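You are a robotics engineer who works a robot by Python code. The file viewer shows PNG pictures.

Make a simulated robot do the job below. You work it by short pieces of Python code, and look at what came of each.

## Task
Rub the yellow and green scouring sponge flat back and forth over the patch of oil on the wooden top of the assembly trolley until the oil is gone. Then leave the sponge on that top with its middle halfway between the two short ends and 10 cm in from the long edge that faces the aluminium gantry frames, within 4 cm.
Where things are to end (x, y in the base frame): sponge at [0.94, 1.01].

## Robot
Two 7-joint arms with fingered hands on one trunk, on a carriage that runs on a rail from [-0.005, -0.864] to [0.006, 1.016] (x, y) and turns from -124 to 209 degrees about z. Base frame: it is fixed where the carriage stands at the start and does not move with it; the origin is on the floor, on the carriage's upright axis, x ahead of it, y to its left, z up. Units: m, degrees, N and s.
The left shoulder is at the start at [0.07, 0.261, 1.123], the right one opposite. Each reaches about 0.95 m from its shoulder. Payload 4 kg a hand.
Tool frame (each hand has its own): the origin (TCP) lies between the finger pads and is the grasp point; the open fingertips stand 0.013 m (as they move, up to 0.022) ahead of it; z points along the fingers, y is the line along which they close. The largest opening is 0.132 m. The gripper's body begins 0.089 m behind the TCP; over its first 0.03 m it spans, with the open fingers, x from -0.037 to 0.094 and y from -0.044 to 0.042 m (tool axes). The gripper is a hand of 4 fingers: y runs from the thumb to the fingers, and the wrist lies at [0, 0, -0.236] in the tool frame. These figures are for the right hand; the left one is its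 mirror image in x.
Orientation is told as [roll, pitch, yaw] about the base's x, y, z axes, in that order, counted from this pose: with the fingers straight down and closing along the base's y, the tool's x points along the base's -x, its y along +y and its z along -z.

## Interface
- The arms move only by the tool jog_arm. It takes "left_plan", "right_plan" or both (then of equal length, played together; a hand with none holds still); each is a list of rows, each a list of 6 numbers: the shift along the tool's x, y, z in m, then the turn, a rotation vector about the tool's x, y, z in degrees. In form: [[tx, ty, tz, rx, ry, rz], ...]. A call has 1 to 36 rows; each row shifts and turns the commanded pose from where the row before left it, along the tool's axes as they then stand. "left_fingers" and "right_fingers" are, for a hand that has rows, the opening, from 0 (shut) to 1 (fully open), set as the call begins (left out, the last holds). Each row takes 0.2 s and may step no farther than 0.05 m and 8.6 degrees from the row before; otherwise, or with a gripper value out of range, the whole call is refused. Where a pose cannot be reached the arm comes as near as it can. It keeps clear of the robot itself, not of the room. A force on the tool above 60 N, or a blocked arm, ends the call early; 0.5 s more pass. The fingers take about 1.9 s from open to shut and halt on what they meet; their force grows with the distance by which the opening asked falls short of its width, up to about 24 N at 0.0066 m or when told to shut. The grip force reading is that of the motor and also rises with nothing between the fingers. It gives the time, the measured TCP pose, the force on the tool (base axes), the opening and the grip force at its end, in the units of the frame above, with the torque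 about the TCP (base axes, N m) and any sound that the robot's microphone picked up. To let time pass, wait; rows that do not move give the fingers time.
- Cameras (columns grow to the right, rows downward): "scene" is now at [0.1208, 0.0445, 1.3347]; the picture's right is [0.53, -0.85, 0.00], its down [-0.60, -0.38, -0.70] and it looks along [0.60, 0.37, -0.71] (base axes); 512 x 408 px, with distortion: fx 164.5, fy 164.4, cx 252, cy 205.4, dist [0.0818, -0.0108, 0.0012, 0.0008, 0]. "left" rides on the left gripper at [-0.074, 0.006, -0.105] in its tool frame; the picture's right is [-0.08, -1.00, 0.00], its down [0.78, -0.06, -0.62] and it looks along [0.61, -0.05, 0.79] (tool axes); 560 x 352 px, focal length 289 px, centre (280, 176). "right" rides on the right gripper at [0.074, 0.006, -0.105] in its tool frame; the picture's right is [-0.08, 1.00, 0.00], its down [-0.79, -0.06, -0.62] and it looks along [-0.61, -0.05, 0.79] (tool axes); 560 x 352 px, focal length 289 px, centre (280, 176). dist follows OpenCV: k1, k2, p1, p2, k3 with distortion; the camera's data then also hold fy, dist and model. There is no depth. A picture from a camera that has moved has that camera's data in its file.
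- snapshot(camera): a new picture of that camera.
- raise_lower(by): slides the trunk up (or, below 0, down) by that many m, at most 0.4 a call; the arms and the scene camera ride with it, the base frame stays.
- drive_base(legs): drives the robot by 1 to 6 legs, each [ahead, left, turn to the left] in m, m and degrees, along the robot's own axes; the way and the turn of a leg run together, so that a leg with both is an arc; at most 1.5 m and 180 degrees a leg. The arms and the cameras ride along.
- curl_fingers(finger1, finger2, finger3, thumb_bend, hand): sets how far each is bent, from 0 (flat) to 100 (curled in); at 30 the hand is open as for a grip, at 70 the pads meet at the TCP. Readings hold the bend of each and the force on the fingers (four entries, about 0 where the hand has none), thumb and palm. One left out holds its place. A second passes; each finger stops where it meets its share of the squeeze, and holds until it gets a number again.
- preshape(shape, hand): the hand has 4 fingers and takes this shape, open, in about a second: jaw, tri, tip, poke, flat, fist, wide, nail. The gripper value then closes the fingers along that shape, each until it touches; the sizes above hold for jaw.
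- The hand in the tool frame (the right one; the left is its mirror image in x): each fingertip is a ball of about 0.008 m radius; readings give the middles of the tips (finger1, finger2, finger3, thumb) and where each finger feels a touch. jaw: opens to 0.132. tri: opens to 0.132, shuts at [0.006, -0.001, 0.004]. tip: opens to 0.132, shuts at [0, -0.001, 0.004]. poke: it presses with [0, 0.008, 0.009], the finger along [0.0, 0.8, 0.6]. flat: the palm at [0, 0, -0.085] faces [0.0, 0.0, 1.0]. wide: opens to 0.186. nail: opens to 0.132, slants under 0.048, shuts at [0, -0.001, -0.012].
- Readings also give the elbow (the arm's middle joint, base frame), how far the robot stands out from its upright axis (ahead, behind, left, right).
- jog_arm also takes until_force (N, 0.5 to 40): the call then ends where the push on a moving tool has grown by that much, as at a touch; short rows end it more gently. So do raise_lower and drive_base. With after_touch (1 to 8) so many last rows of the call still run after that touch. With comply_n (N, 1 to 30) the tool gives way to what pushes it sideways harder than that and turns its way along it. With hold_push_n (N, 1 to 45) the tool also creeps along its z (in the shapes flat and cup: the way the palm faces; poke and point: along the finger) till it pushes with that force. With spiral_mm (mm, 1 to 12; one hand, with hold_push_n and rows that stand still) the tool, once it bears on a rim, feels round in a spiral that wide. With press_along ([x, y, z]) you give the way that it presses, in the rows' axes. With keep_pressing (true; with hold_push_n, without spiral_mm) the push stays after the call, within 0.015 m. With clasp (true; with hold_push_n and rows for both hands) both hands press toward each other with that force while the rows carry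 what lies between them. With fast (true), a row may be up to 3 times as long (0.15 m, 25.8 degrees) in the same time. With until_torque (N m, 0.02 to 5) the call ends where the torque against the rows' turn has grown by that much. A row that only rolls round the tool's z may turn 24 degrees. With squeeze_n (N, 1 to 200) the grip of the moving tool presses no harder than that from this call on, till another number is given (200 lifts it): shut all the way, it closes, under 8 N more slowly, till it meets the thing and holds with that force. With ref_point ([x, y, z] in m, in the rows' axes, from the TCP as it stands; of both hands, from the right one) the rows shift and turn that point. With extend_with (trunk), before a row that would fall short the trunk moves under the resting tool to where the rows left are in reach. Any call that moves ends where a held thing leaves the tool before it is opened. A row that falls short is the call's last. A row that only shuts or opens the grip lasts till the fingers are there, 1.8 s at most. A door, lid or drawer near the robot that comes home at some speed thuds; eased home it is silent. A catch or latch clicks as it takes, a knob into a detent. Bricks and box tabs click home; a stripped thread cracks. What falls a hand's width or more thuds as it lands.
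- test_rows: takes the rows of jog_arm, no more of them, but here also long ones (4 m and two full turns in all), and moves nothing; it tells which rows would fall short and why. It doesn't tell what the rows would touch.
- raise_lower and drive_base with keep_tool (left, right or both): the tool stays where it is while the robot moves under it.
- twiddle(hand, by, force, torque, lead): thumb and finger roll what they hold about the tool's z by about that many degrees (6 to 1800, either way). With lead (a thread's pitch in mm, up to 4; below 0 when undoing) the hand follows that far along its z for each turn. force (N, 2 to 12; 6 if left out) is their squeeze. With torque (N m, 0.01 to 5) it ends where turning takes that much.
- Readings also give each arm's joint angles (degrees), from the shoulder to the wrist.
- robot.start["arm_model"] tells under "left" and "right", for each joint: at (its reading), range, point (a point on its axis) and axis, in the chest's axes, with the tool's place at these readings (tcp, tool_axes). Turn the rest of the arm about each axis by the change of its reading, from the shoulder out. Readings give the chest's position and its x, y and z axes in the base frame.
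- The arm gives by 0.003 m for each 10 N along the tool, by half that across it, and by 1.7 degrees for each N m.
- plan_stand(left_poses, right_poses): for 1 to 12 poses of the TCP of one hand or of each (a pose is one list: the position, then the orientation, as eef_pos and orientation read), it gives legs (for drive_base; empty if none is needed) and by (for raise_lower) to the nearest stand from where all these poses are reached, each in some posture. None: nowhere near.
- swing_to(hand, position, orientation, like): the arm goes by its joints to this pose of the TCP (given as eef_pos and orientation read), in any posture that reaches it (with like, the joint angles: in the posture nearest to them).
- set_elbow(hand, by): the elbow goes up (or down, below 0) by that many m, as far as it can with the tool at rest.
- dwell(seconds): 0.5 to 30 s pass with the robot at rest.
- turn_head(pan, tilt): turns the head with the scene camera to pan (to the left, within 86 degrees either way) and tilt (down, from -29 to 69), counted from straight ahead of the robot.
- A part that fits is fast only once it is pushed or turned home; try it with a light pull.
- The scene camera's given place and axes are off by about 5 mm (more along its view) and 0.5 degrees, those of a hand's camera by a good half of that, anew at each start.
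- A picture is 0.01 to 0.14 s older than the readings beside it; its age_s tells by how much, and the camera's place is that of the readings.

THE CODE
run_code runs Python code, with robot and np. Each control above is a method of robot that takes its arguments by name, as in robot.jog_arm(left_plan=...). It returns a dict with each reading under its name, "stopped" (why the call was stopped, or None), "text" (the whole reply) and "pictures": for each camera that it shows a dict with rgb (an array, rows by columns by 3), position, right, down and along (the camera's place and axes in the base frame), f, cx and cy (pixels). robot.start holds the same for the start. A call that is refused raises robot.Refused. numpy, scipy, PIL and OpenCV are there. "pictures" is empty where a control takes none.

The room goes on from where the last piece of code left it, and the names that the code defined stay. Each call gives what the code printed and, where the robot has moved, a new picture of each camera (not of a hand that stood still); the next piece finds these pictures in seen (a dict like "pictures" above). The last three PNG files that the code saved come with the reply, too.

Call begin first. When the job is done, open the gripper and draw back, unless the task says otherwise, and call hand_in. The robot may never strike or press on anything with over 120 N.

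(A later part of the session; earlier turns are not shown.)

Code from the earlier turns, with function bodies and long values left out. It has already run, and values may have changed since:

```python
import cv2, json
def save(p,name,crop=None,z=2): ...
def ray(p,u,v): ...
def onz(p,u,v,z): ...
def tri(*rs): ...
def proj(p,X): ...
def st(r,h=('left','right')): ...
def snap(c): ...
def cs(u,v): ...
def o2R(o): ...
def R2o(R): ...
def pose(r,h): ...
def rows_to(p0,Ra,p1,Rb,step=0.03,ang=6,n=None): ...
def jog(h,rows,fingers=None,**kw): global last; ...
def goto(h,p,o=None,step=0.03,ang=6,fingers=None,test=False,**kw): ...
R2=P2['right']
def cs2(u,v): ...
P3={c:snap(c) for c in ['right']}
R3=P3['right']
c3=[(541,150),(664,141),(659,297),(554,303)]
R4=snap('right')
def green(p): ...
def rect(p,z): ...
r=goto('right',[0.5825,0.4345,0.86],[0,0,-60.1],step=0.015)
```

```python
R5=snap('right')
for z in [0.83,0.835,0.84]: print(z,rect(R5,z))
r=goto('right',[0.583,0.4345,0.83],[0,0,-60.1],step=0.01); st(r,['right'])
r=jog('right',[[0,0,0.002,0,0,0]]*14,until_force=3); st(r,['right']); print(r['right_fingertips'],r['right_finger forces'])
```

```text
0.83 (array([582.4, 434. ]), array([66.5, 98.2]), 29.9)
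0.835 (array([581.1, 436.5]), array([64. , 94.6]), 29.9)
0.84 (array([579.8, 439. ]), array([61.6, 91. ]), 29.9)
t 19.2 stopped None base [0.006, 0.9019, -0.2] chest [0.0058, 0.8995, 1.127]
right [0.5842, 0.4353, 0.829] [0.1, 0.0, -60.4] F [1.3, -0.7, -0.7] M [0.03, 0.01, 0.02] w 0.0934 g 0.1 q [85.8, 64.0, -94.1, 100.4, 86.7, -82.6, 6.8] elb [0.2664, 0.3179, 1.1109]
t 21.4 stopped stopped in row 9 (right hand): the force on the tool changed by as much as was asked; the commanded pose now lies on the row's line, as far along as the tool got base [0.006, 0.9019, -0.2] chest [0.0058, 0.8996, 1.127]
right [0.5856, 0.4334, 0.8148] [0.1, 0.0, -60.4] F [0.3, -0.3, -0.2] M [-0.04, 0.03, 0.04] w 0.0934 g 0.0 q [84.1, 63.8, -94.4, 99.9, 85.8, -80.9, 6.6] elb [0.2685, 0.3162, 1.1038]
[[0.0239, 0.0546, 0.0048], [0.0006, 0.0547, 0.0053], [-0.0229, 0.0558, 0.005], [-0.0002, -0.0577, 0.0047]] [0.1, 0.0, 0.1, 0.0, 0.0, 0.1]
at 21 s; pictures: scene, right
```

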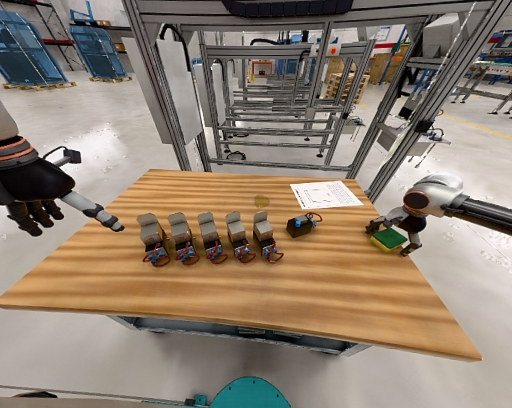

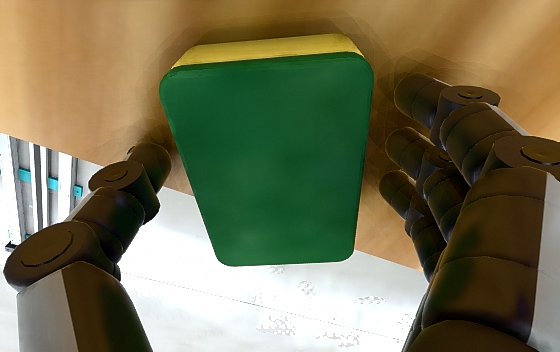

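```python
r=goto('right',[0.5828,0.4345,0.8225],[0,0,-60.1],step=0.004); r=jog('right',[[0]*6]*2); st(r,['right'])
r=jog('right',[[0]*6]*6,fingers=0.0,squeeze_n=18); print(r['text'])
```

```text
t 22.9 stopped None base [0.006, 0.9019, -0.2] chest [0.0058, 0.8995, 1.127]
right [0.5821, 0.4347, 0.8217] [-0.1, 0.1, -59.8] F [-0.3, 0.7, -0.3] M [-0.03, 0.05, 0.0] w 0.0934 g 0.0 q [84.7, 64.3, -93.9, 100.9, 86.1, -81.9, 6.6] elb [0.2612, 0.3168, 1.1085]
t: 26.0
left_eef_pos: [0.3696, 1.2988, 1.0517]
left_orientation: [0.1, 0.0, -0.3]
left_contact_force: [0.5, 0.2, 0.3]
left_mean force: [-0.1, -0.05, -0.11]
left_moment: [0.0, -0.03, -0.03]
left_gripper_width: 0.132
left_grasp_force: 0.1
left_shape: jaw
left_bend: [30.0, 30.0, 30.0, 30.0]
left_finger forces: [0.0, 0.0, 0.0, 0.0, 0.0, 0.1]
left_fingertips: [[-0.0229, 0.0744, 0.0047], [0.0001, 0.074, 0.0049], [0.0219, 0.0741, 0.0056], [-0.0005, -0.0759, 0.0043]]
left_joint angles: [91.4, 79.6, -62.9, 117.9, -75.5, 114.8, -48.4]
left_elbow: [0.173, 1.5203, 1.1429]
right_eef_pos: [0.5821, 0.4348, 0.8219]
right_orientation: [-0.1, 0.1, -59.8]
right_contact_force: [0.5, 0.0, 0.8]
right_mean force: [-0.01, -0.03, -0.1]
right_moment: [0.0, 0.0, 0.0]
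right_gripper_width: 0.0488
right_grasp_force: 0.0
right_shape: jaw
right_bend: [62.0, 62.0, 62.0, 47.0]
right_finger forces: [0.0, 0.0, 0.1, 0.0, 0.0, 0.1]
right_fingertips: [[0.0231, 0.0203, 0.0058], [0.0006, 0.0208, 0.0059], [-0.0226, 0.0202, 0.0067], [0.0, -0.0495, 0.0038]]
right_joint angles: [84.7, 64.3, -93.9, 100.9, 86.1, -81.9, 6.6]
right_elbow: [0.2612, 0.3168, 1.1085]
right joints allow a turn about the tool's z of: [160.0, -170.0]
trunk travel left (down, up): [-0.604, 0.336]
robot x, y, heading: [0.006, 0.9019, -0.2]
stands out: [0.645, 0.219, 0.696, 1.974]
chest position: [0.0058, 0.8996, 1.127]
chest axes: [[1.0, -0.0029, 0.0], [0.0029, 1.0, -0.0001], [0.0, 0.0001, 1.0]]
head pan, tilt: [5.0, 42.0]
at 26 s; pictures: scene, right
```

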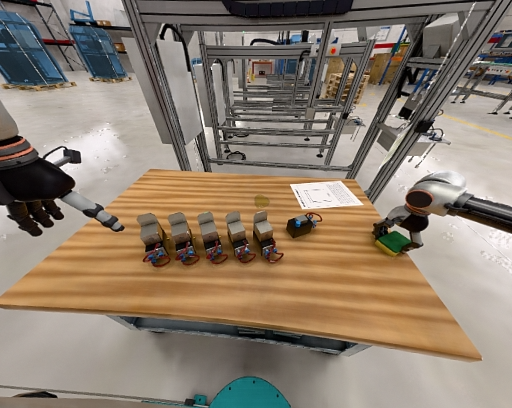

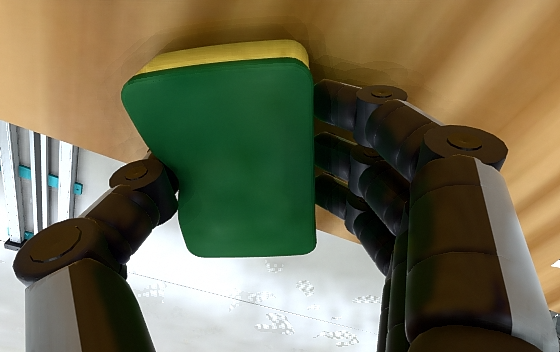

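```python
r=robot.dwell(seconds=1.5); last=r
def hand(r):
    print({k:v for k,v in r.items() if k.startswith('right') and k not in('right_joint angles','right_elbow')})
hand(r)
save(snap('right'),'a.png',None,2)
```

```text
{'right_eef_pos': [0.582, 0.4348, 0.8219], 'right_orientation': [-0.1, 0.1, -59.8], 'right_contact_force': [0.0, -0.3, 0.9], 'right_mean force': [0.34, 0.01, 0.48], 'right_moment': [-0.04, 0.04, -0.01], 'right_gripper_width': 0.0331, 'right_grasp_force': 18.6, 'right_shape': 'jaw', 'right_bend': [71.0, 71.0, 71.0, 47.0], 'right_finger forces': [0.0, 0.0, 0.0, 0.1, 0.0, 0.0], 'right_fingertips': [[0.0229, 0.0042, 0.0057], [0.0, 0.0041, 0.0043], [-0.0232, 0.004, 0.005], [0.0, -0.0494, 0.0034]]}
at 28 s; pictures: scene, right, a.png
```

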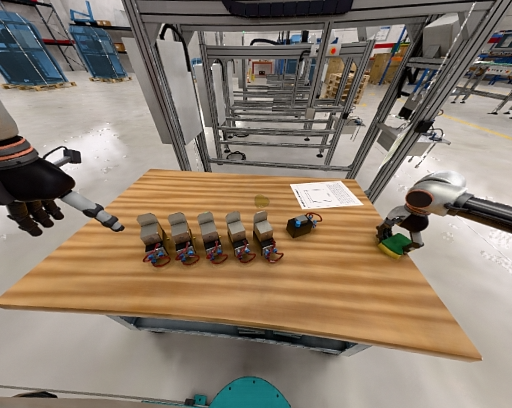

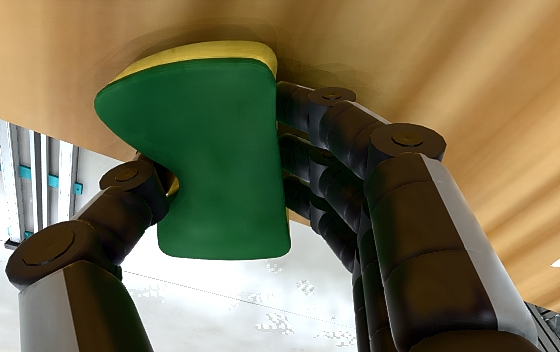

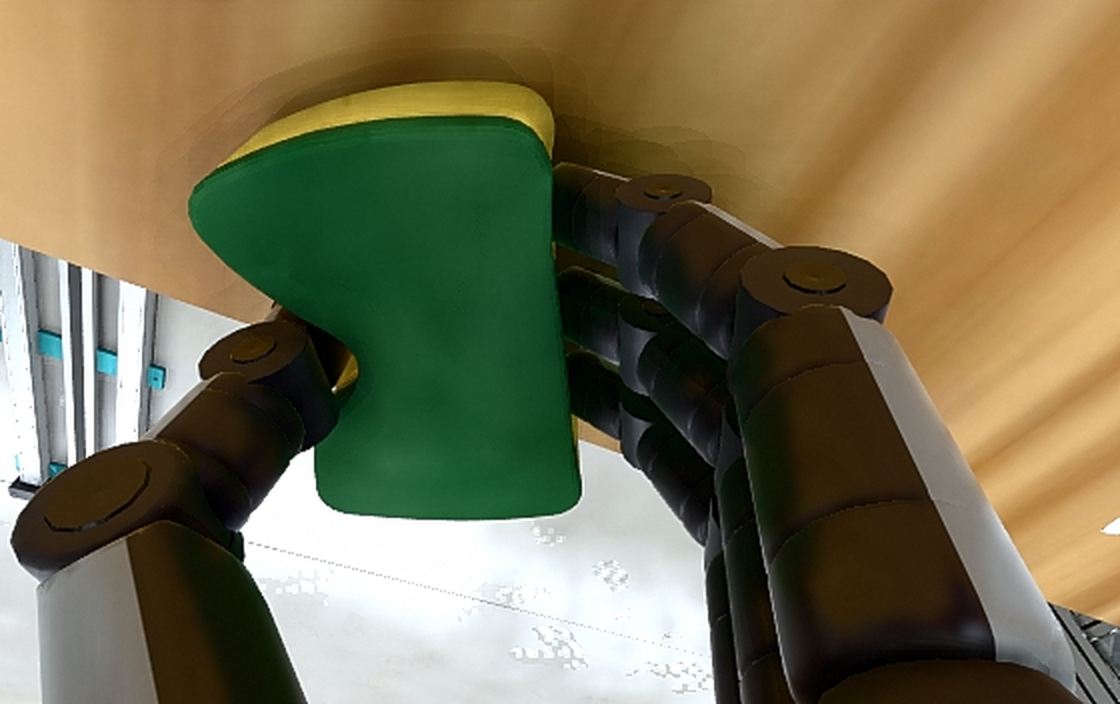

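```python
r=jog('right',[[0,0,-0.006,0,0,0]]*6+[[0]*6]*3); hand(r)
last=robot.turn_head(pan=-40,tilt=42)
S6=snap('scene'); R6=snap('right')
c=proj(S6,last['right_eef_pos'])[0]
save(S6,'a.png',(int(c[0]-50),int(c[1]-45),int(c[0]+50),int(c[1]+35)),9); save(R6,'b.png',None,2)
```

```text
{'right_eef_pos': [0.5816, 0.4361, 0.8593], 'right_orientation': [-0.1, 0.1, -59.8], 'right_contact_force': [0.2, -0.8, -0.1], 'right_mean force': [-0.5, 0.57, 0.14], 'right_moment': [-0.02, 0.04, 0.04], 'right_gripper_width': 0.0216, 'right_grasp_force': 17.8, 'right_shape': 'jaw', 'right_bend': [73.0, 73.0, 73.0, 52.0], 'right_finger forces': [0.0, 0.0, 0.0, 0.0, 0.0, 0.0], 'right_fingertips': [[0.0235, -0.0015, 0.0037], [-0.0002, 0.0003, 0.0046], [-0.0229, -0.0005, 0.0043], [-0.0004, -0.0388, 0.0029]], "right joints allow a turn about the tool's z of": [160.0, -170.0]}
at 31 s; pictures: scene, right, a.png, b.png
```

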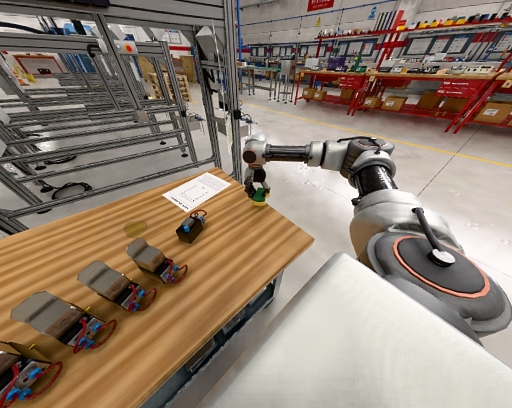

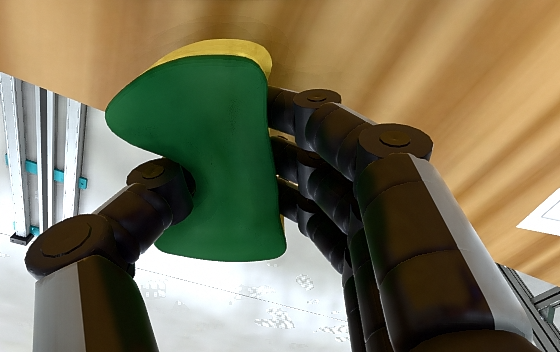

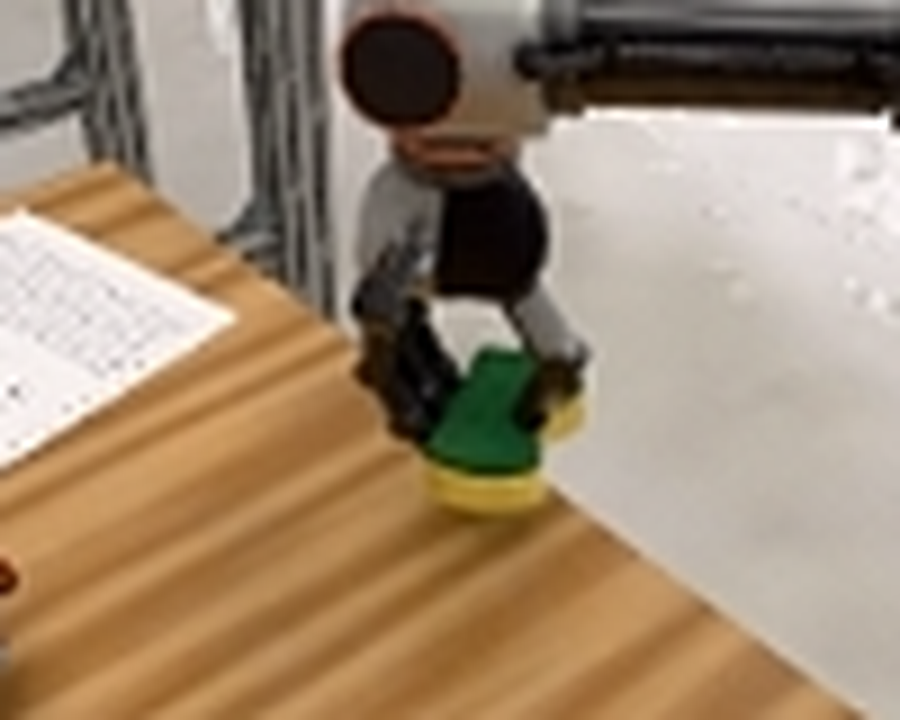

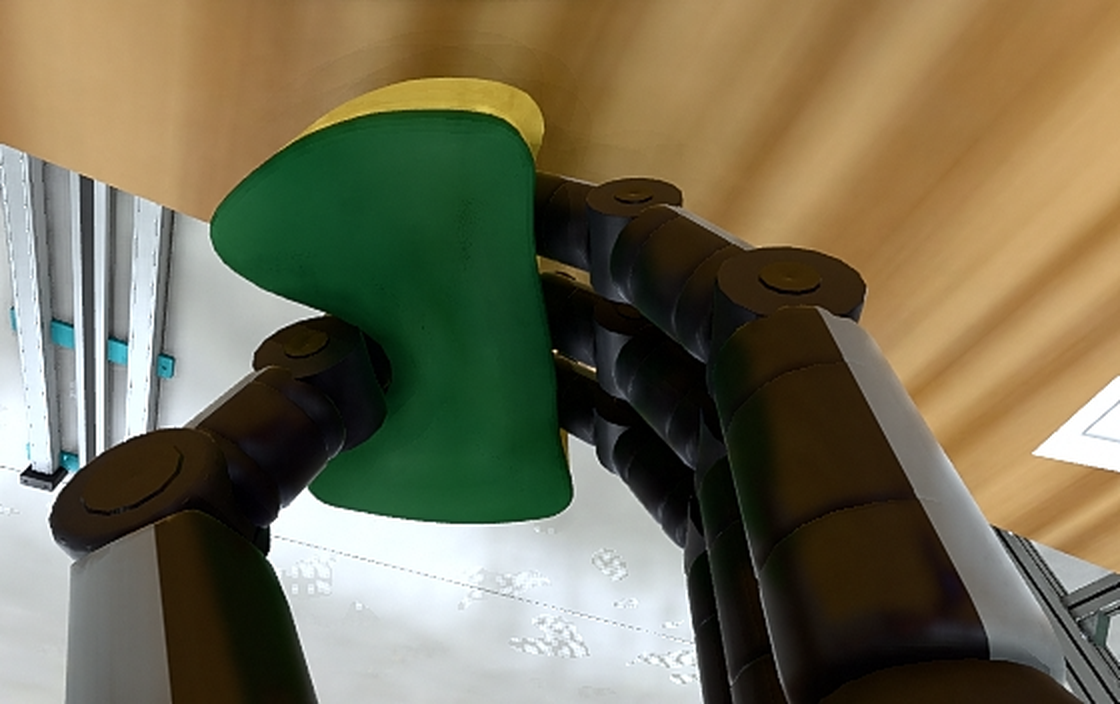

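```python
r=goto('right',[0.59,0.48,0.85],None,step=0.012)
r=jog('right',[[0,0,0.002,0,0,0]]*15,until_force=2.5); st(r,['right'])
r=jog('right',[[0]*6]*10,fingers=0.0,squeeze_n=9); hand(r)
r=robot.dwell(seconds=2); last=r; hand(r)
```

```text
t 36.3 stopped stopped in row 15 (right hand): the force on the tool changed by as much as was asked; the commanded pose now lies on the row's line, as far along as the tool got base [0.006, 0.9019, -0.2] chest [0.0056, 0.8996, 1.1267]
right [0.5901, 0.4804, 0.8205] [0.0, 0.0, -59.8] F [0.0, -0.5, 0.9] M [-0.03, 0.07, 0.0] w 0.0213 g 18.6 q [84.6, 60.3, -93.9, 102.5, 85.5, -82.2, 12.2] elb [0.2854, 0.3297, 1.1059]
{'right_eef_pos': [0.5903, 0.4804, 0.8205], 'right_orientation': [0.0, 0.0, -59.8], 'right_contact_force': [-0.1, 0.2, 0.7], 'right_mean force': [0.24, -0.05, 1.17], 'right_moment': [-0.03, 0.03, -0.02], 'right_gripper_width': 0.0249, 'right_grasp_force': 8.9, 'right_shape': 'jaw', 'right_bend': [72.0, 72.0, 72.0, 50.0], 'right_finger forces': [0.1, 0.0, 0.0, 0.1, 0.0, 0.1], 'right_fingertips': [[0.0227, 0.0024, 0.0059], [0.0004, 0.001, 0.0068], [-0.0228, 0.0015, 0.0064], [-0.0001, -0.0426, 0.0042]], "right joints allow a turn about the tool's z of": [160.0, -180.0]}
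{'right_eef_pos': [0.5903, 0.4804, 0.8205], 'right_orientation': [0.0, 0.0, -59.8], 'right_contact_force': [-0.6, -0.5, 1.1], 'right_mean force': [0.35, -0.06, 1.37], 'right_moment': [0.01, 0.03, 0.01], 'right_gripper_width': 0.0249, 'right_grasp_force': 9.0, 'right_shape': 'jaw', 'right_bend': [72.0, 72.0, 72.0, 50.0], 'right_finger forces': [0.0, 0.0, 0.0, 0.0, 0.0, 0.0], 'right_fingertips': [[0.0227, 0.0024, 0.0059], [0.0004, 0.001, 0.0068], [-0.0228, 0.0015, 0.0064], [-0.0001, -0.0426, 0.0042]]}
at 40 s; pictures: scene, right
```

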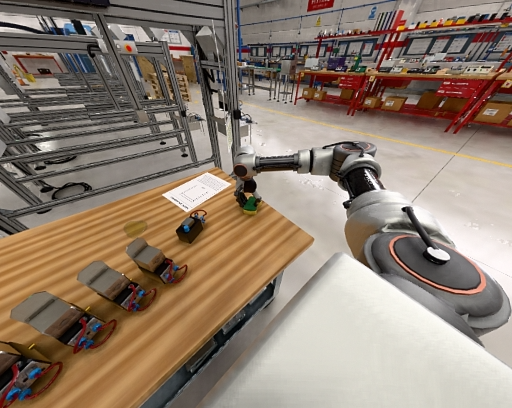

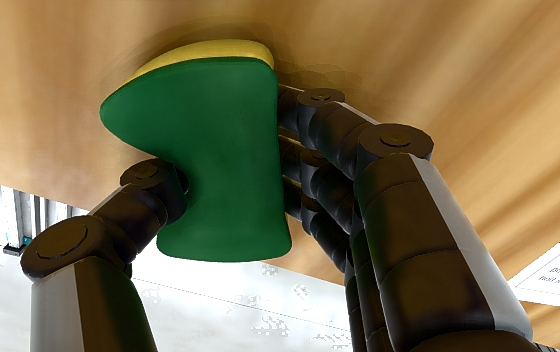

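```python
for i in range(5):
    r=jog('right',[[0,0,0.001,0,0,0]]+[[0]*6]*5)
    print(r['right_eef_pos'],r['right_mean force'],r['right_gripper_width'],r['right_grasp_force'],r['right_finger forces'],[t[2] for t in r['right_fingertips']])
save(snap('right'),'a.png',None,2)
```

```text
[0.5895, 0.4794, 0.8201] [0.28, -0.19, 1.7] 0.0249 8.6 [0.0, 0.0, 0.0, 0.0, 0.0, 0.0] [0.0059, 0.0068, 0.0064, 0.0042]
[0.5895, 0.4795, 0.8199] [0.41, -0.37, 2.02] 0.0249 9.6 [0.1, 0.0, 0.0, 0.1, 0.1, 0.1] [0.0059, 0.0068, 0.0064, 0.0042]
[0.5893, 0.4809, 0.8181] [0.66, -0.4, 3.12] 0.0249 9.2 [0.0, 0.0, 0.1, 0.0, 0.0, 0.0] [0.0059, 0.0068, 0.0064, 0.0042]
[0.5893, 0.481, 0.8176] [0.43, -0.56, 3.72] 0.0249 8.9 [0.0, 0.0, 0.0, 0.0, 0.0, 0.1] [0.0059, 0.0068, 0.0064, 0.0042]
[0.5907, 0.48, 0.8182] [0.4, -0.52, 4.89] 0.0249 9.3 [0.0, 0.0, 0.0, 0.0, 0.1, 0.0] [0.0059, 0.0068, 0.0064, 0.0042]
at 47 s; pictures: scene, a.png
```

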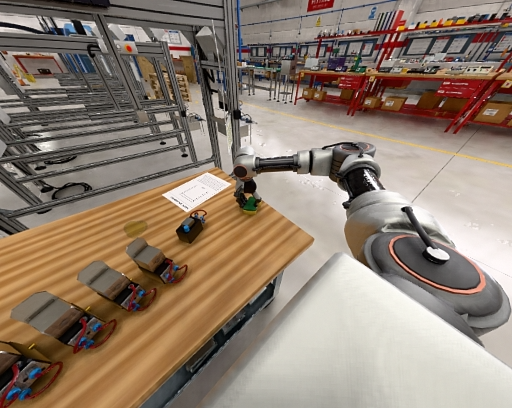

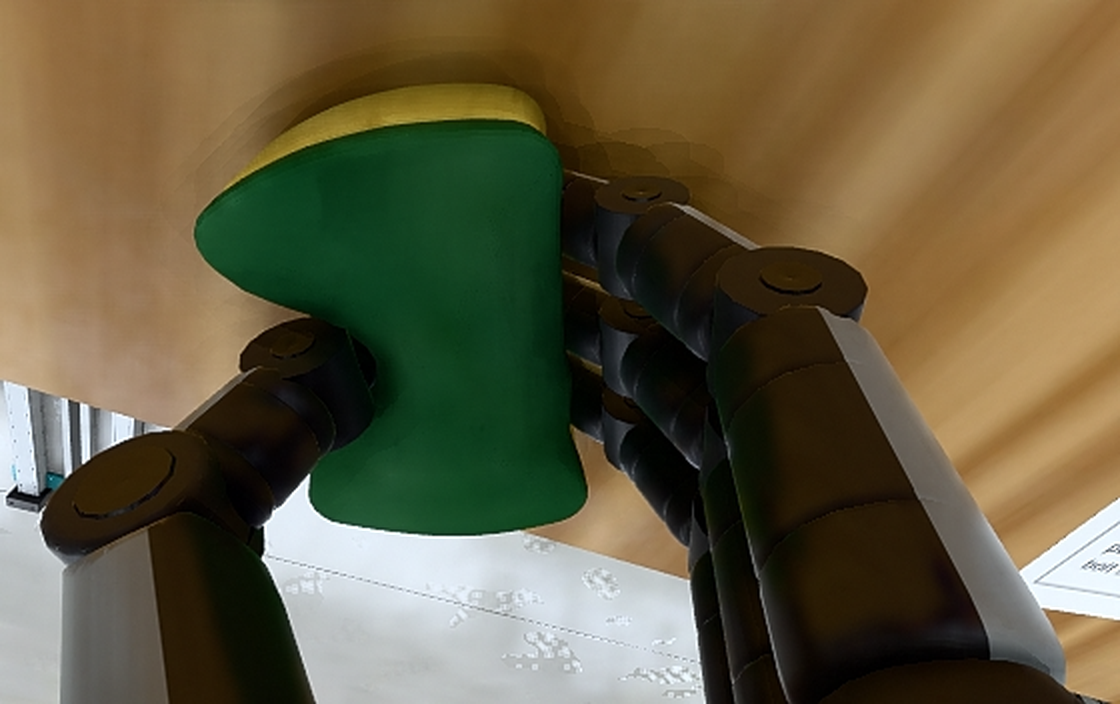

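```python
r=jog('right',[[0,0,-0.006,0,0,0]]*5+[[0]*6]*2,fingers=0.0,squeeze_n=11); hand(r)
r=goto('right',[0.56,0.45,1.06],[0,0,-60],step=0.025); st(r,['right'])
print(goto('right',[0.36,0.27,1.06],[0,0,25],test=True))
last=robot.turn_head(pan=86,tilt=25)
save(snap('scene'),'a.png',None,2)
```

```text
{'right_eef_pos': [0.5891, 0.4791, 0.846], 'right_orientation': [-0.1, 0.0, -59.7], 'right_contact_force': [0.2, 0.2, -0.3], 'right_mean force': [0.24, -0.05, -0.16], 'right_moment': [0.0, 0.02, 0.01], 'right_gripper_width': 0.0243, 'right_grasp_force': 10.8, 'right_shape': 'jaw', 'right_bend': [72.0, 72.0, 72.0, 50.0], 'right_finger forces': [0.0, 0.0, 0.1, 0.1, 0.0, 0.1], 'right_fingertips': [[0.0234, 0.0002, 0.0065], [0.0004, 0.001, 0.0068], [-0.0228, 0.0015, 0.0064], [-0.0007, -0.0418, 0.0033]], "right joints allow a turn about the tool's z of": [160.0, -180.0]}
t 50.7 stopped None base [0.006, 0.9019, -0.2] chest [0.006, 0.9002, 1.1287]
right [0.5613, 0.4502, 1.061] [0.0, 0.0, -59.7] F [0.1, -0.7, 0.9] M [0.02, 0.01, 0.0] w 0.0243 g 11.1 q [104.5, 62.8, -81.6, 101.3, 101.2, -109.5, 10.4] elb [0.2641, 0.3184, 1.1823]
right hand would fall short: row 12, 13, 14, 15 (row 12: joint 6 at its end (1 is at the shoulder); short by 0.015 m and 5.0 degrees; another posture of the arm reaches the last pose; with extend_with the robot looks for a place from which the rows are in reach)
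right fingertips at the last pose, as now bent (base frame): [[0.338, 0.262, 1.053], [0.359, 0.272, 1.053], [0.38, 0.281, 1.053], [0.377, 0.233, 1.056]]
at 53 s; pictures: scene, right, a.png
```

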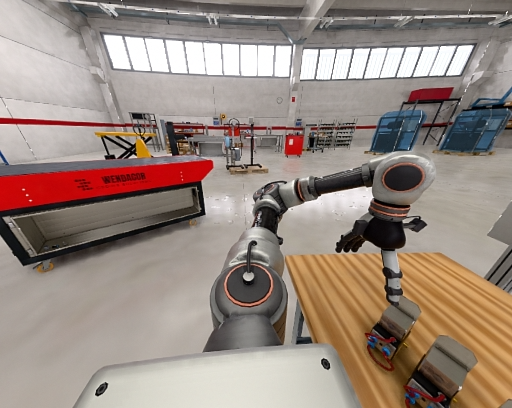

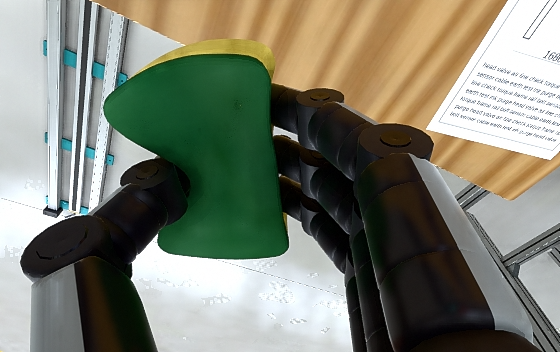

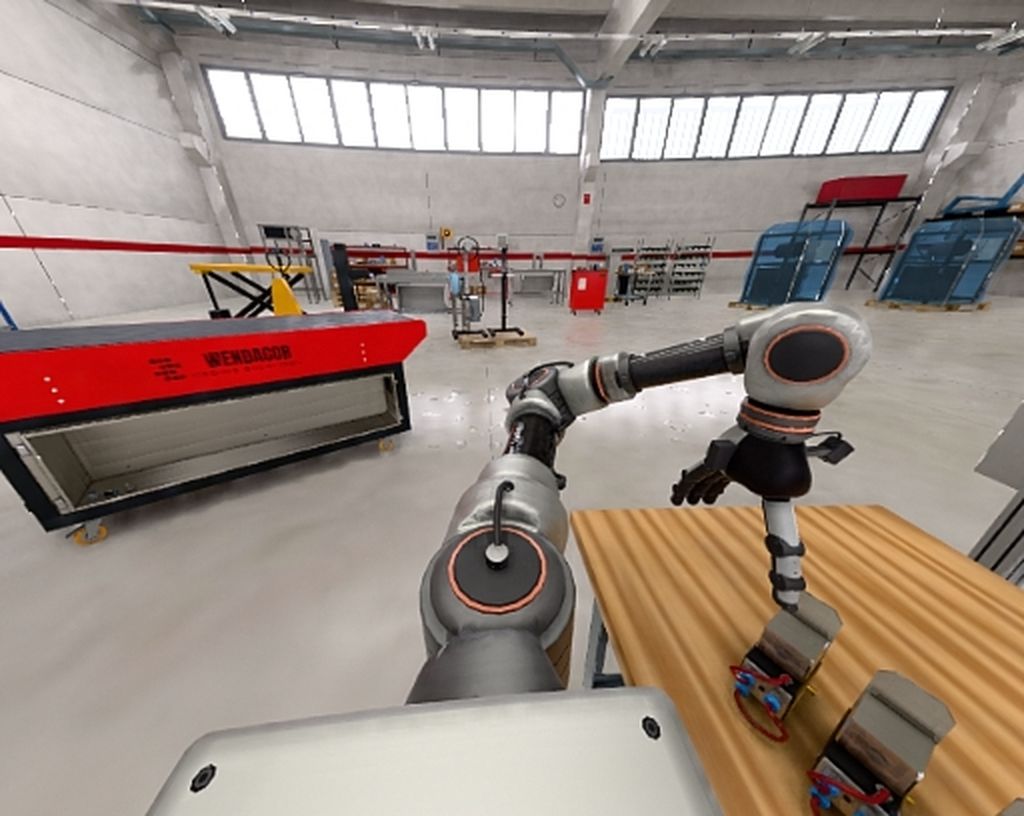

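```python
last=robot.turn_head(pan=-55,tilt=42)
last=robot.raise_lower(by=0.06); st(last,['right'])
t=goto('right',[0.33,0.25,1.05],[0,0,25],test=True); print(t)
if 'every row' in t:
    r=goto('right',[0.33,0.25,1.05],[0,0,25]); st(r,['right'])
    last=robot.drive_base(legs=[[0,0.11,0]]); st(last,['right'])
    last=robot.drive_base(legs=[[0,0,30]]); st(last)
```

```text
t 57.1 stopped None base [0.006, 0.9019, -0.2] chest [0.006, 0.8992, 1.1843]
right [0.5596, 0.4499, 1.1199] [-0.2, 0.0, -59.7] F [0.6, 0.3, -0.5] M [0.01, -0.01, 0.0] w 0.0243 g 10.6 q [106.5, 62.8, -83.9, 101.1, 101.9, -108.9, 10.2] elb [0.2631, 0.321, 1.2417]
every row is in reach
right fingertips at the last pose, as now bent (base frame): [[0.309, 0.242, 1.044], [0.329, 0.252, 1.044], [0.35, 0.261, 1.044], [0.347, 0.213, 1.047]]
t 60.5 stopped None base [0.006, 0.9019, -0.2] chest [0.0048, 0.8992, 1.1814]
right [0.3302, 0.2529, 1.0476] [0.2, 0.1, 24.8] F [0.3, 0.5, -0.3] M [0.0, 0.0, 0.0] w 0.0243 g 11.0 q [100.4, 105.2, -80.2, 118.1, 97.3, -108.9, -101.2] elb [0.004, 0.2708, 1.1752]
t 62.1 stopped None base [0.0028, 1.0146, -0.4] chest [0.0073, 1.0151, 1.1814]
right [0.3322, 0.3657, 1.0488] [-0.1, 0.0, 24.7] F [0.1, 1.2, -0.3] M [-0.05, 0.01, 0.01] w 0.0243 g 11.4 q [100.5, 105.3, -80.1, 118.1, 97.2, -108.8, -101.1] elb [0.0048, 0.3858, 1.1737]
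t 63.8 stopped None base [0.0075, 1.0152, 29.5] chest [0.0069, 1.0142, 1.1809]
left [0.1234, 1.5403, 1.112] [-0.1, -0.1, 29.7] F [0.1, 0.9, 0.7] M [-0.01, 0.02, 0.0] w 0.132 g 0.1 q [92.6, 79.2, -63.3, 117.5, -75.0, 115.3, -48.2] elb [-0.1575, 1.6365, 1.2015]
right [0.6119, 0.6132, 1.049] [-0.1, 0.0, 54.4] F [0.4, -0.2, -0.3] M [-0.07, 0.02, 0.04] w 0.0243 g 11.1 q [100.4, 105.2, -80.1, 118.1, 97.2, -108.9, -101.1] elb [0.322, 0.4673, 1.1746]
at 64 s; pictures: scene, right, left
```

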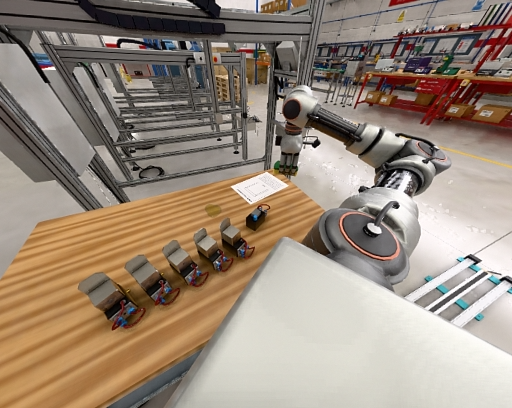

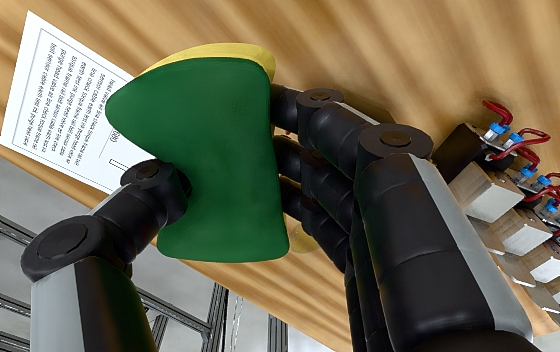

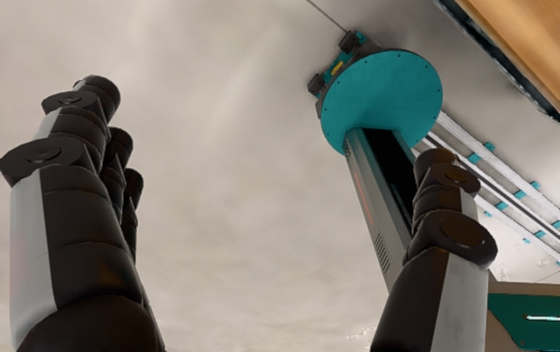

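```python
last=robot.drive_base(legs=[[0,0,35]]); st(last)
last=robot.turn_head(pan=-65,tilt=35)
S7=snap('scene');R7=snap('right')
save(S7,'a.png',(130,90,400,320),4)
print(goto('right',[0.76,0.91,0.83],[0,0,90],test=True))
print(goto('right',[0.92,1.01,0.82],[0,0,90],test=True))
```

```text
t 66.0 stopped None base [0.0085, 1.0117, 64.2] chest [0.0066, 1.0139, 1.1809]
left [-0.1949, 1.5149, 1.1124] [-0.1, -0.2, 64.1] F [-0.1, 0.0, 0.6] M [0.0, 0.0, 0.01] w 0.132 g 0.1 q [92.6, 79.2, -63.3, 117.5, -75.0, 115.3, -48.2] elb [-0.4794, 1.4325, 1.1986]
right [0.7317, 1.0248, 1.0482] [0.0, 0.0, 89.0] F [0.4, 0.9, 0.6] M [0.0, 0.01, 0.03] w 0.0243 g 11.1 q [100.4, 105.2, -80.1, 118.1, 97.2, -108.9, -101.1] elb [0.5696, 0.7396, 1.1696]
every row is in reach
right fingertips at the last pose, as now bent (base frame): [[0.758, 0.887, 0.825], [0.758, 0.91, 0.825], [0.758, 0.933, 0.825], [0.801, 0.91, 0.828]]
every row is in reach
right fingertips at the last pose, as now bent (base frame): [[0.919, 0.987, 0.814], [0.919, 1.01, 0.814], [0.919, 1.033, 0.814], [0.962, 1.01, 0.817]]
at 67 s; pictures: scene, right, left, a.png
```

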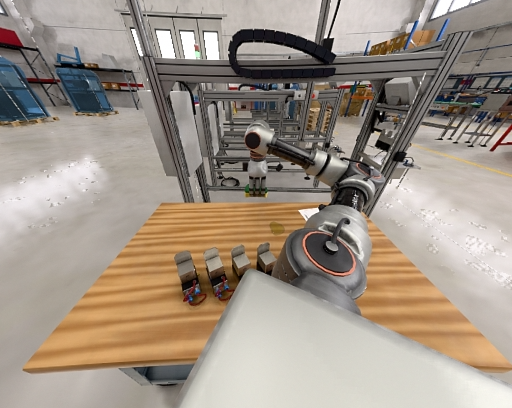

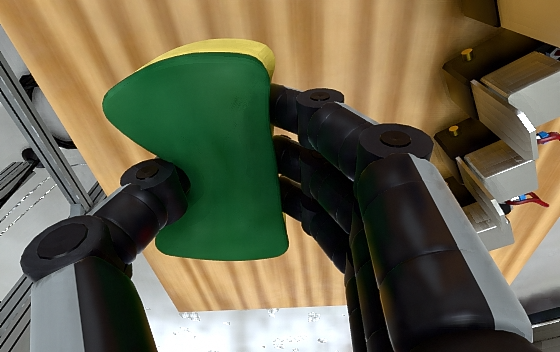

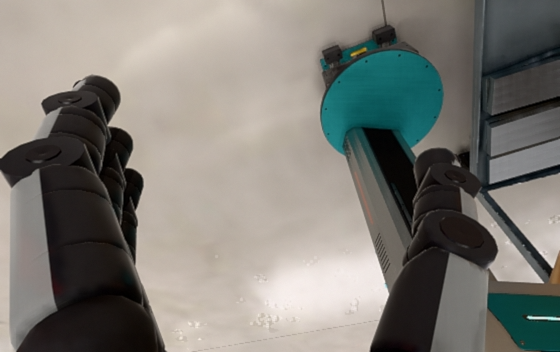

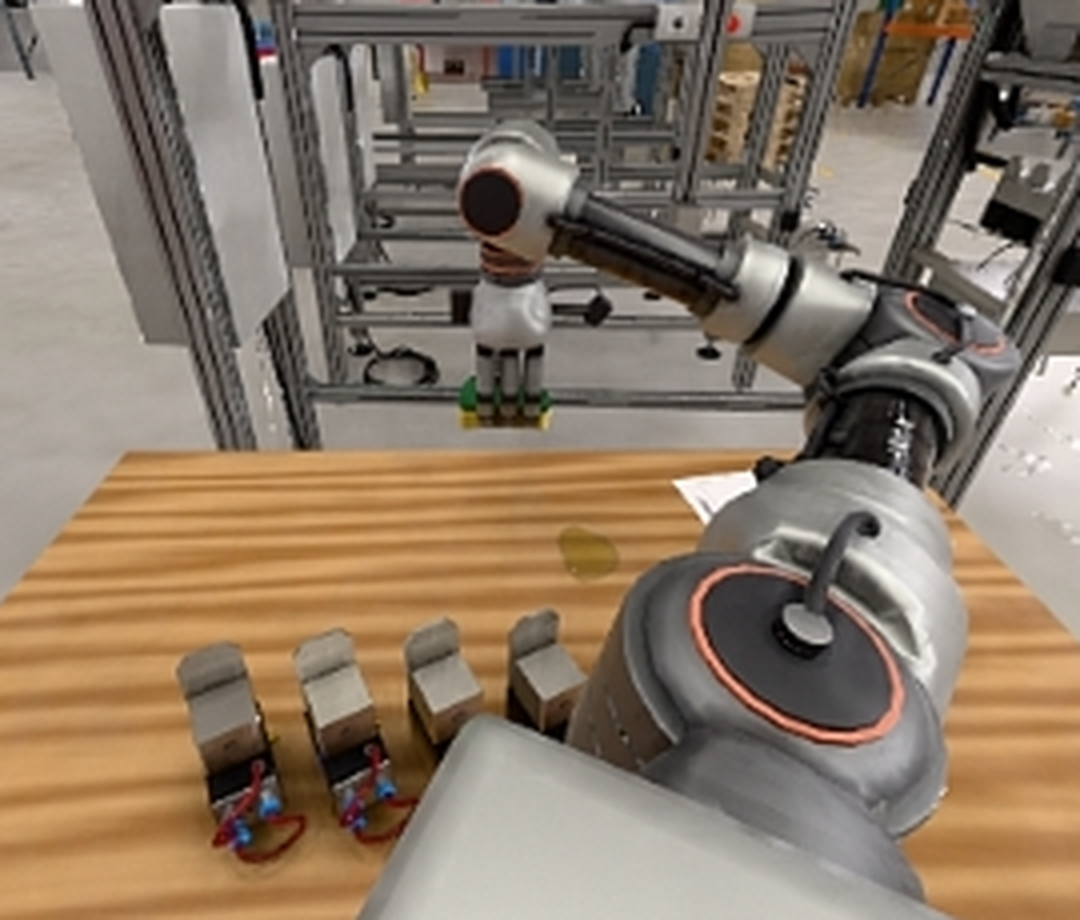

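```python
Z=0.801
print('part base',onz(R7,443,68,Z),onz(R7,433,140,Z),onz(R7,462,12,Z),'flap',onz(R7,473,80,0.94),onz(R7,458,157,0.94))
oil=np.array([onz(R2,a[0]/2,a[1]/2,Z) for a in [(578,158),(520,195),(504,235),(525,283),(585,312),(620,280),(617,200)]]); print(oil)
print('oil scene',onz(S7,130+588/4,90+552/4,Z))
print('corners',onz(S7,130+127/4,90+452/4,Z),onz(R7,178,311,Z))
r=goto('right',[0.76,0.91,0.88],[0,0,90],step=0.02); st(r,['right'])
```

```text
part base [0.5403 1.0815 0.801 ] [0.5294 1.1831 0.801 ] [0.5348 1.0227 0.801 ] flap [0.5884 1.0412 0.94  ] [0.58   1.1117 0.94  ]
[[0.725  0.9221 0.801 ]
 [0.7457 0.8841 0.801 ]
 [0.7724 0.8701 0.801 ]
 [0.8103 0.8797 0.801 ]
 [0.8382 0.9204 0.801 ]
 [0.8132 0.9463 0.801 ]
 [0.7539 0.9453 0.801 ]]
oil scene [0.7766 0.9123 0.801 ]
corners [1.0275 1.6264 0.801 ] [1.0392 1.6199 0.801 ]
t 69.8 stopped None base [0.0085, 1.0117, 64.2] chest [0.0067, 1.0119, 1.1782]
right [0.7586, 0.9095, 0.8813] [-0.2, -0.1, 89.9] F [0.1, 0.8, -0.1] M [-0.02, 0.02, -0.01] w 0.0243 g 10.9 q [92.4, 119.1, -101.0, 114.3, 85.1, -82.1, -120.2] elb [0.5117, 0.6732, 1.1638]
at 70 s; pictures: scene, right
```

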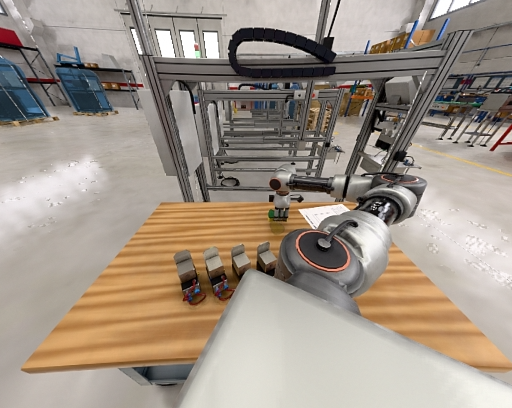

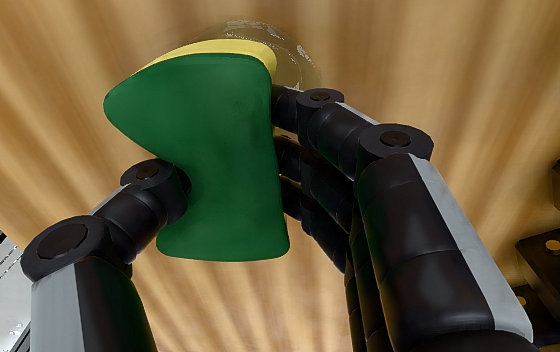

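```python
r=goto('right',[0.76,0.91,0.835],[0,0,90],step=0.012)
r=jog('right',[[0,0,0.002,0,0,0]]*11,until_force=3); st(r,['right'])
def strokes(n,amp=0.04,k=3,axis=0):
    d=amp/k
    def row(s_): 
        x=[0.]*6; x[axis]=s_*d; return x
    rows=[]
    for i in range(n): rows+= [row(1)]*k+[row(-1)]*(2*k)+[row(1)]*k
    return rows
r=jog('right',[[0]*6]*4+strokes(2)+[[0]*6]*2,hold_push_n=5); print(r['text'])
```

```text
t 73.3 stopped stopped in row 9 (right hand): the force on the tool changed by as much as was asked; the commanded pose now lies on the row's line, as far along as the tool got base [0.0085, 1.0117, 64.2] chest [0.0063, 1.0115, 1.1824]
right [0.761, 0.9106, 0.8207] [0.0, 0.1, 89.9] F [-0.1, 0.2, 2.0] M [-0.02, -0.06, -0.04] w 0.0243 g 11.1 q [90.7, 116.0, -111.3, 111.2, 81.8, -70.9, -119.3] elb [0.5255, 0.6901, 1.1709]
t: 79.5
left_eef_pos: [-0.1937, 1.5145, 1.113]
left_orientation: [0.0, -0.1, 64.1]
left_contact_force: [-0.2, -0.2, -0.6]
left_mean force: [-0.13, -0.07, 0.04]
left_moment: [0.0, 0.01, 0.01]
left_gripper_width: 0.132
left_grasp_force: 0.1
left_shape: jaw
left_bend: [30.0, 30.0, 30.0, 30.0]
left_finger forces: [0.0, 0.1, 0.1, 0.0, 0.1, 0.1]
left_fingertips: [[-0.0229, 0.0744, 0.0047], [0.0001, 0.074, 0.0049], [0.0219, 0.0741, 0.0056], [-0.0005, -0.0759, 0.0043]]
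left_joint angles: [92.2, 79.2, -63.1, 117.6, -75.2, 115.3, -48.2]
left_elbow: [-0.4782, 1.4337, 1.2007]
right_eef_pos: [0.7603, 0.9119, 0.8157]
right_orientation: [0.0, 0.0, 90.0]
right_contact_force: [0.2, 1.7, 5.1]
right_mean force: [-0.25, 1.7, 4.6]
right_moment: [0.02, -0.11, 0.04]
right_gripper_width: 0.0238
right_grasp_force: 11.3
right_shape: jaw
right_bend: [72.0, 72.0, 73.0, 50.0]
right_finger forces: [0.0, 0.1, 0.0, 0.1, 0.1, 0.0]
right_fingertips: [[0.0234, 0.0002, 0.0065], [0.0, 0.0003, 0.0043], [-0.023, -0.0002, 0.0045], [-0.0007, -0.0418, 0.0033]]
right_joint angles: [83.1, 114.6, -108.0, 110.9, 83.8, -66.3, -118.9]
right_elbow: [0.5335, 0.6933, 1.1906]
right joints allow a turn about the tool's z of: [290.0, -50.0]
trunk travel left (down, up): [-0.66, 0.28]
robot x, y, heading: [0.0085, 1.0117, 64.2]
stands out: [0.464, 1.936, 0.696, 1.01]
chest position: [0.0059, 1.0117, 1.1824]
chest axes: [[0.4368, 0.8995, 0.0], [-0.8995, 0.4368, -0.0006], [-0.0005, 0.0003, 1.0]]
head pan, tilt: [-65.0, 34.9]
at 79 s; pictures: scene, right
```

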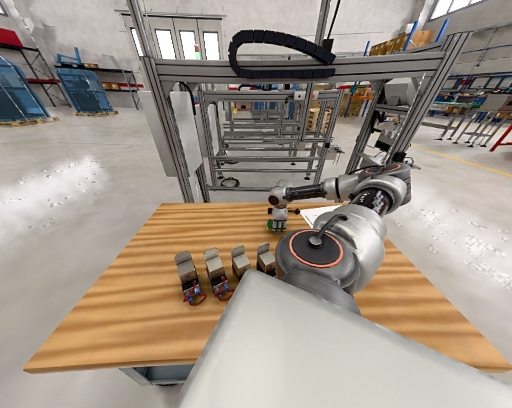

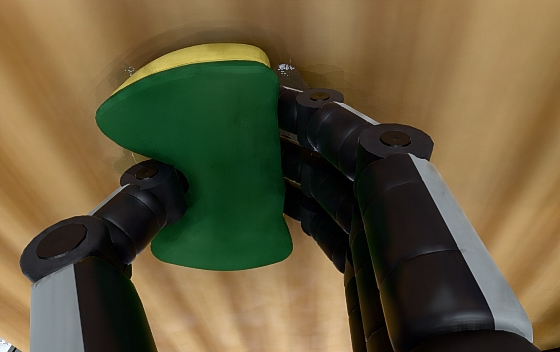

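```python
def look(tag='a'):
    global last
    r=jog('right',[[0,0,-0.008,0,0,0]]*4)
    r=goto('right',[0.88,0.92,0.97],[0,0,90],step=0.025); r=jog('right',[[0]*6]*2); hand(r)
    Rk=snap('right');Sk=snap('scene')
    save(Rk,tag+'1.png',(250,0,560,160),4)
    c=proj(Sk,[0.78,0.91,0.801])[0]
    save(Sk,tag+'2.png',(int(c[0]-40),int(c[1]-28),int(c[0]+40),int(c[1]+28)),10)
    return Rk,Sk
R8,S8=look(); print(proj(R8,oil))
```

```text
{'right_eef_pos': [0.8827, 0.9202, 0.9676], 'right_orientation': [0.4, 0.1, 90.0], 'right_contact_force': [1.1, 0.1, 0.3], 'right_mean force': [0.14, 0.33, -0.16], 'right_moment': [-0.03, 0.01, -0.02], 'right_gripper_width': 0.0243, 'right_grasp_force': 11.5, 'right_shape': 'jaw', 'right_bend': [72.0, 72.0, 73.0, 50.0], 'right_finger forces': [0.1, 0.0, 0.0, 0.0, 0.1, 0.0], 'right_fingertips': [[0.0234, 0.0002, 0.0065], [0.0004, 0.0005, 0.0064], [-0.023, -0.0002, 0.0045], [-0.0007, -0.0418, 0.0033]], "right joints allow a turn about the tool's z of": [300.0, -30.0]}
[[459.689   43.2134]
 [447.7016  -5.3637]
 [417.3927 -23.3007]
 [366.736   -4.4313]
 [330.304   51.7656]
 [356.168   78.3525]
 [420.4237  72.3281]]
at 83 s; pictures: scene, right, a1.png, a2.png
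```

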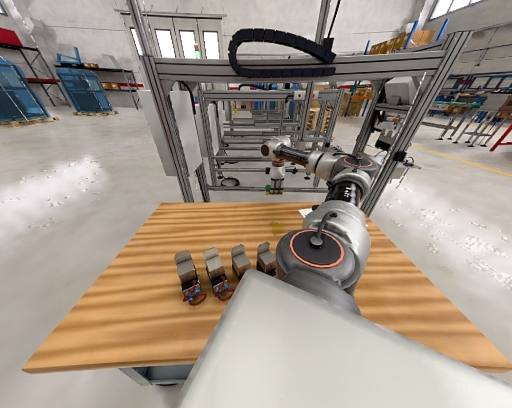

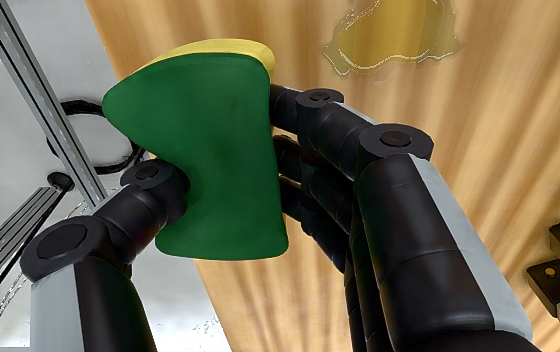

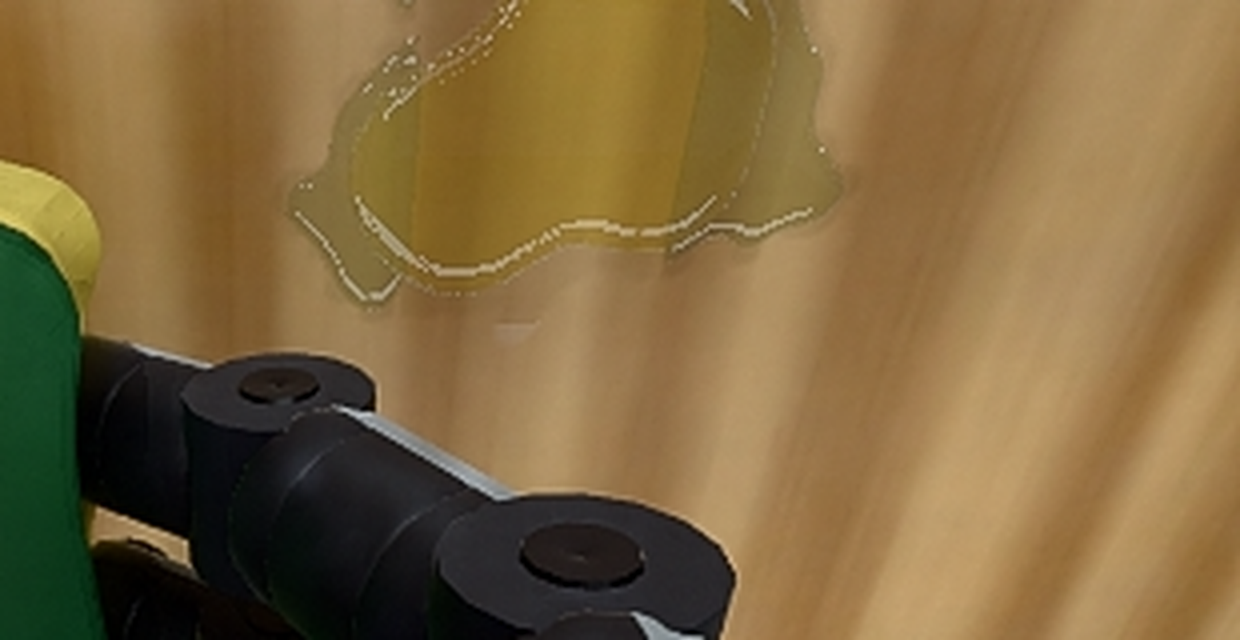

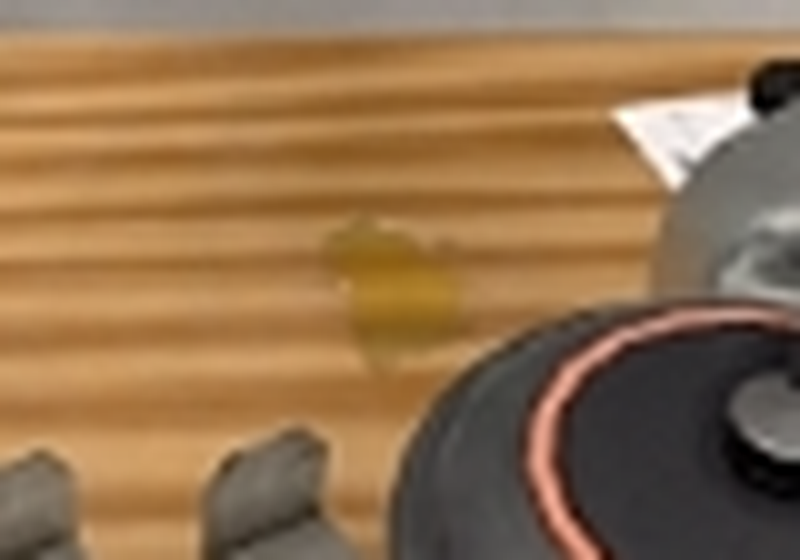

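```python
def down(x,y):
    goto('right',[x,y,0.87],[0,0,90],step=0.025)
    goto('right',[x,y,0.832],[0,0,90],step=0.012)
    r=jog('right',[[0,0,0.002,0,0,0]]*10,until_force=3); print('touch',r['right_eef_pos'],r['stopped'] is not None)
def rub(x,y,n=2,amp=0.045,k=3,F=5):
    p0,Ra=pose(last,'right')
    d=Ra.T@np.array([x-p0[0],y-p0[1],0])
    rows=[[float(d[0]/3),float(d[1]/3),0,0,0,0]]*3+strokes(n,amp,k)+[[0]*6]*2
    r=jog('right',rows,hold_push_n=F)
    print(r['t'],r['stopped'],r['right_eef_pos'],r['right_orientation'],r['right_mean force'],r['right_gripper_width'],r['right_grasp_force'],r['right_finger forces'])
    return r
down(0.795,0.91)
for x in [0.795,0.795,0.76,0.76,0.725,0.725]:
    r=rub(x,0.91)
    if r['stopped']: break
def look(tag='a',p=[0.88,0.88,0.98]):
    r=jog('right',[[0,0,-0.008,0,0,0]]*4)
    r=goto('right',p,[0,0,90],step=0.025); r=jog('right',[[0]*6]*2); hand(r)
    Rk=snap('right');Sk=snap('scene')
    save(Rk,tag+'1.png',(250,0,560,160),4)
    c=proj(Sk,[0.78,0.91,0.801])[0]
    save(Sk,tag+'2.png',(int(c[0]-40),int(c[1]-28),int(c[0]+40),int(c[1]+28)),10)
    return Rk,Sk
R9,S9=look(); print(proj(R9,oil))
```

```text
touch [0.7947, 0.9123, 0.8204] True
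94.0 None [0.7958, 0.9101, 0.8171] [-0.1, -0.4, 90.0] [0.01, 1.27, 4.56] 0.0241 11.2 [0.0, 0.0, 0.0, 0.0, 0.1, 0.1]
100.2 None [0.7944, 0.9109, 0.8163] [-0.1, -0.3, 90.1] [-0.59, 1.73, 5.04] 0.0241 10.3 [0.0, 0.0, 0.0, 0.1, 0.1, 0.0]
106.2 None [0.7596, 0.91, 0.8162] [-0.1, -0.3, 90.1] [0.21, 1.42, 5.0] 0.0246 10.8 [0.0, 0.1, 0.0, 0.0, 0.1, 0.0]
112.2 None [0.7601, 0.9103, 0.8158] [-0.1, -0.4, 90.2] [0.24, 2.24, 4.98] 0.0246 11.3 [0.0, 0.0, 0.0, 0.0, 0.0, 0.0]
118.5 None [0.7252, 0.9094, 0.8161] [-0.1, -0.4, 90.2] [0.04, 2.33, 4.91] 0.0246 11.3 [0.1, 0.1, 0.1, 0.0, 0.0, 0.1]
124.5 None [0.7251, 0.9098, 0.8157] [0.0, -0.3, 90.2] [-0.03, 2.04, 4.79] 0.0246 11.1 [0.1, 0.1, 0.1, 0.0, 0.0, 0.0]
{'right_eef_pos': [0.8815, 0.8778, 0.9829], 'right_orientation': [0.0, 0.2, 90.2], 'right_contact_force': [0.4, -0.2, -0.5], 'right_mean force': [-0.08, -0.15, -0.29], 'right_moment': [-0.01, 0.03, 0.02], 'right_gripper_width': 0.0246, 'right_grasp_force': 10.7, 'right_shape': 'jaw', 'right_bend': [73.0, 72.0, 73.0, 50.0], 'right_finger forces': [0.2, 0.1, 0.1, 0.1, 0.0, 0.0], 'right_fingertips': [[0.0233, 0.0002, 0.0047], [-0.0005, 0.0011, 0.0065], [-0.023, -0.0002, 0.0045], [-0.0006, -0.0429, 0.0028]], "right joints allow a turn about the tool's z of": [340.0, -30.0]}
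[[436.5849  83.6356]
 [424.5266  45.2783]
 [398.0481  31.2978]
 [355.0919  45.837 ]
 [324.2935  90.2146]
 [347.1834 111.7484]
 [403.3183 106.9885]]
at 129 s; pictures: scene, right, a1.png, a2.png
```

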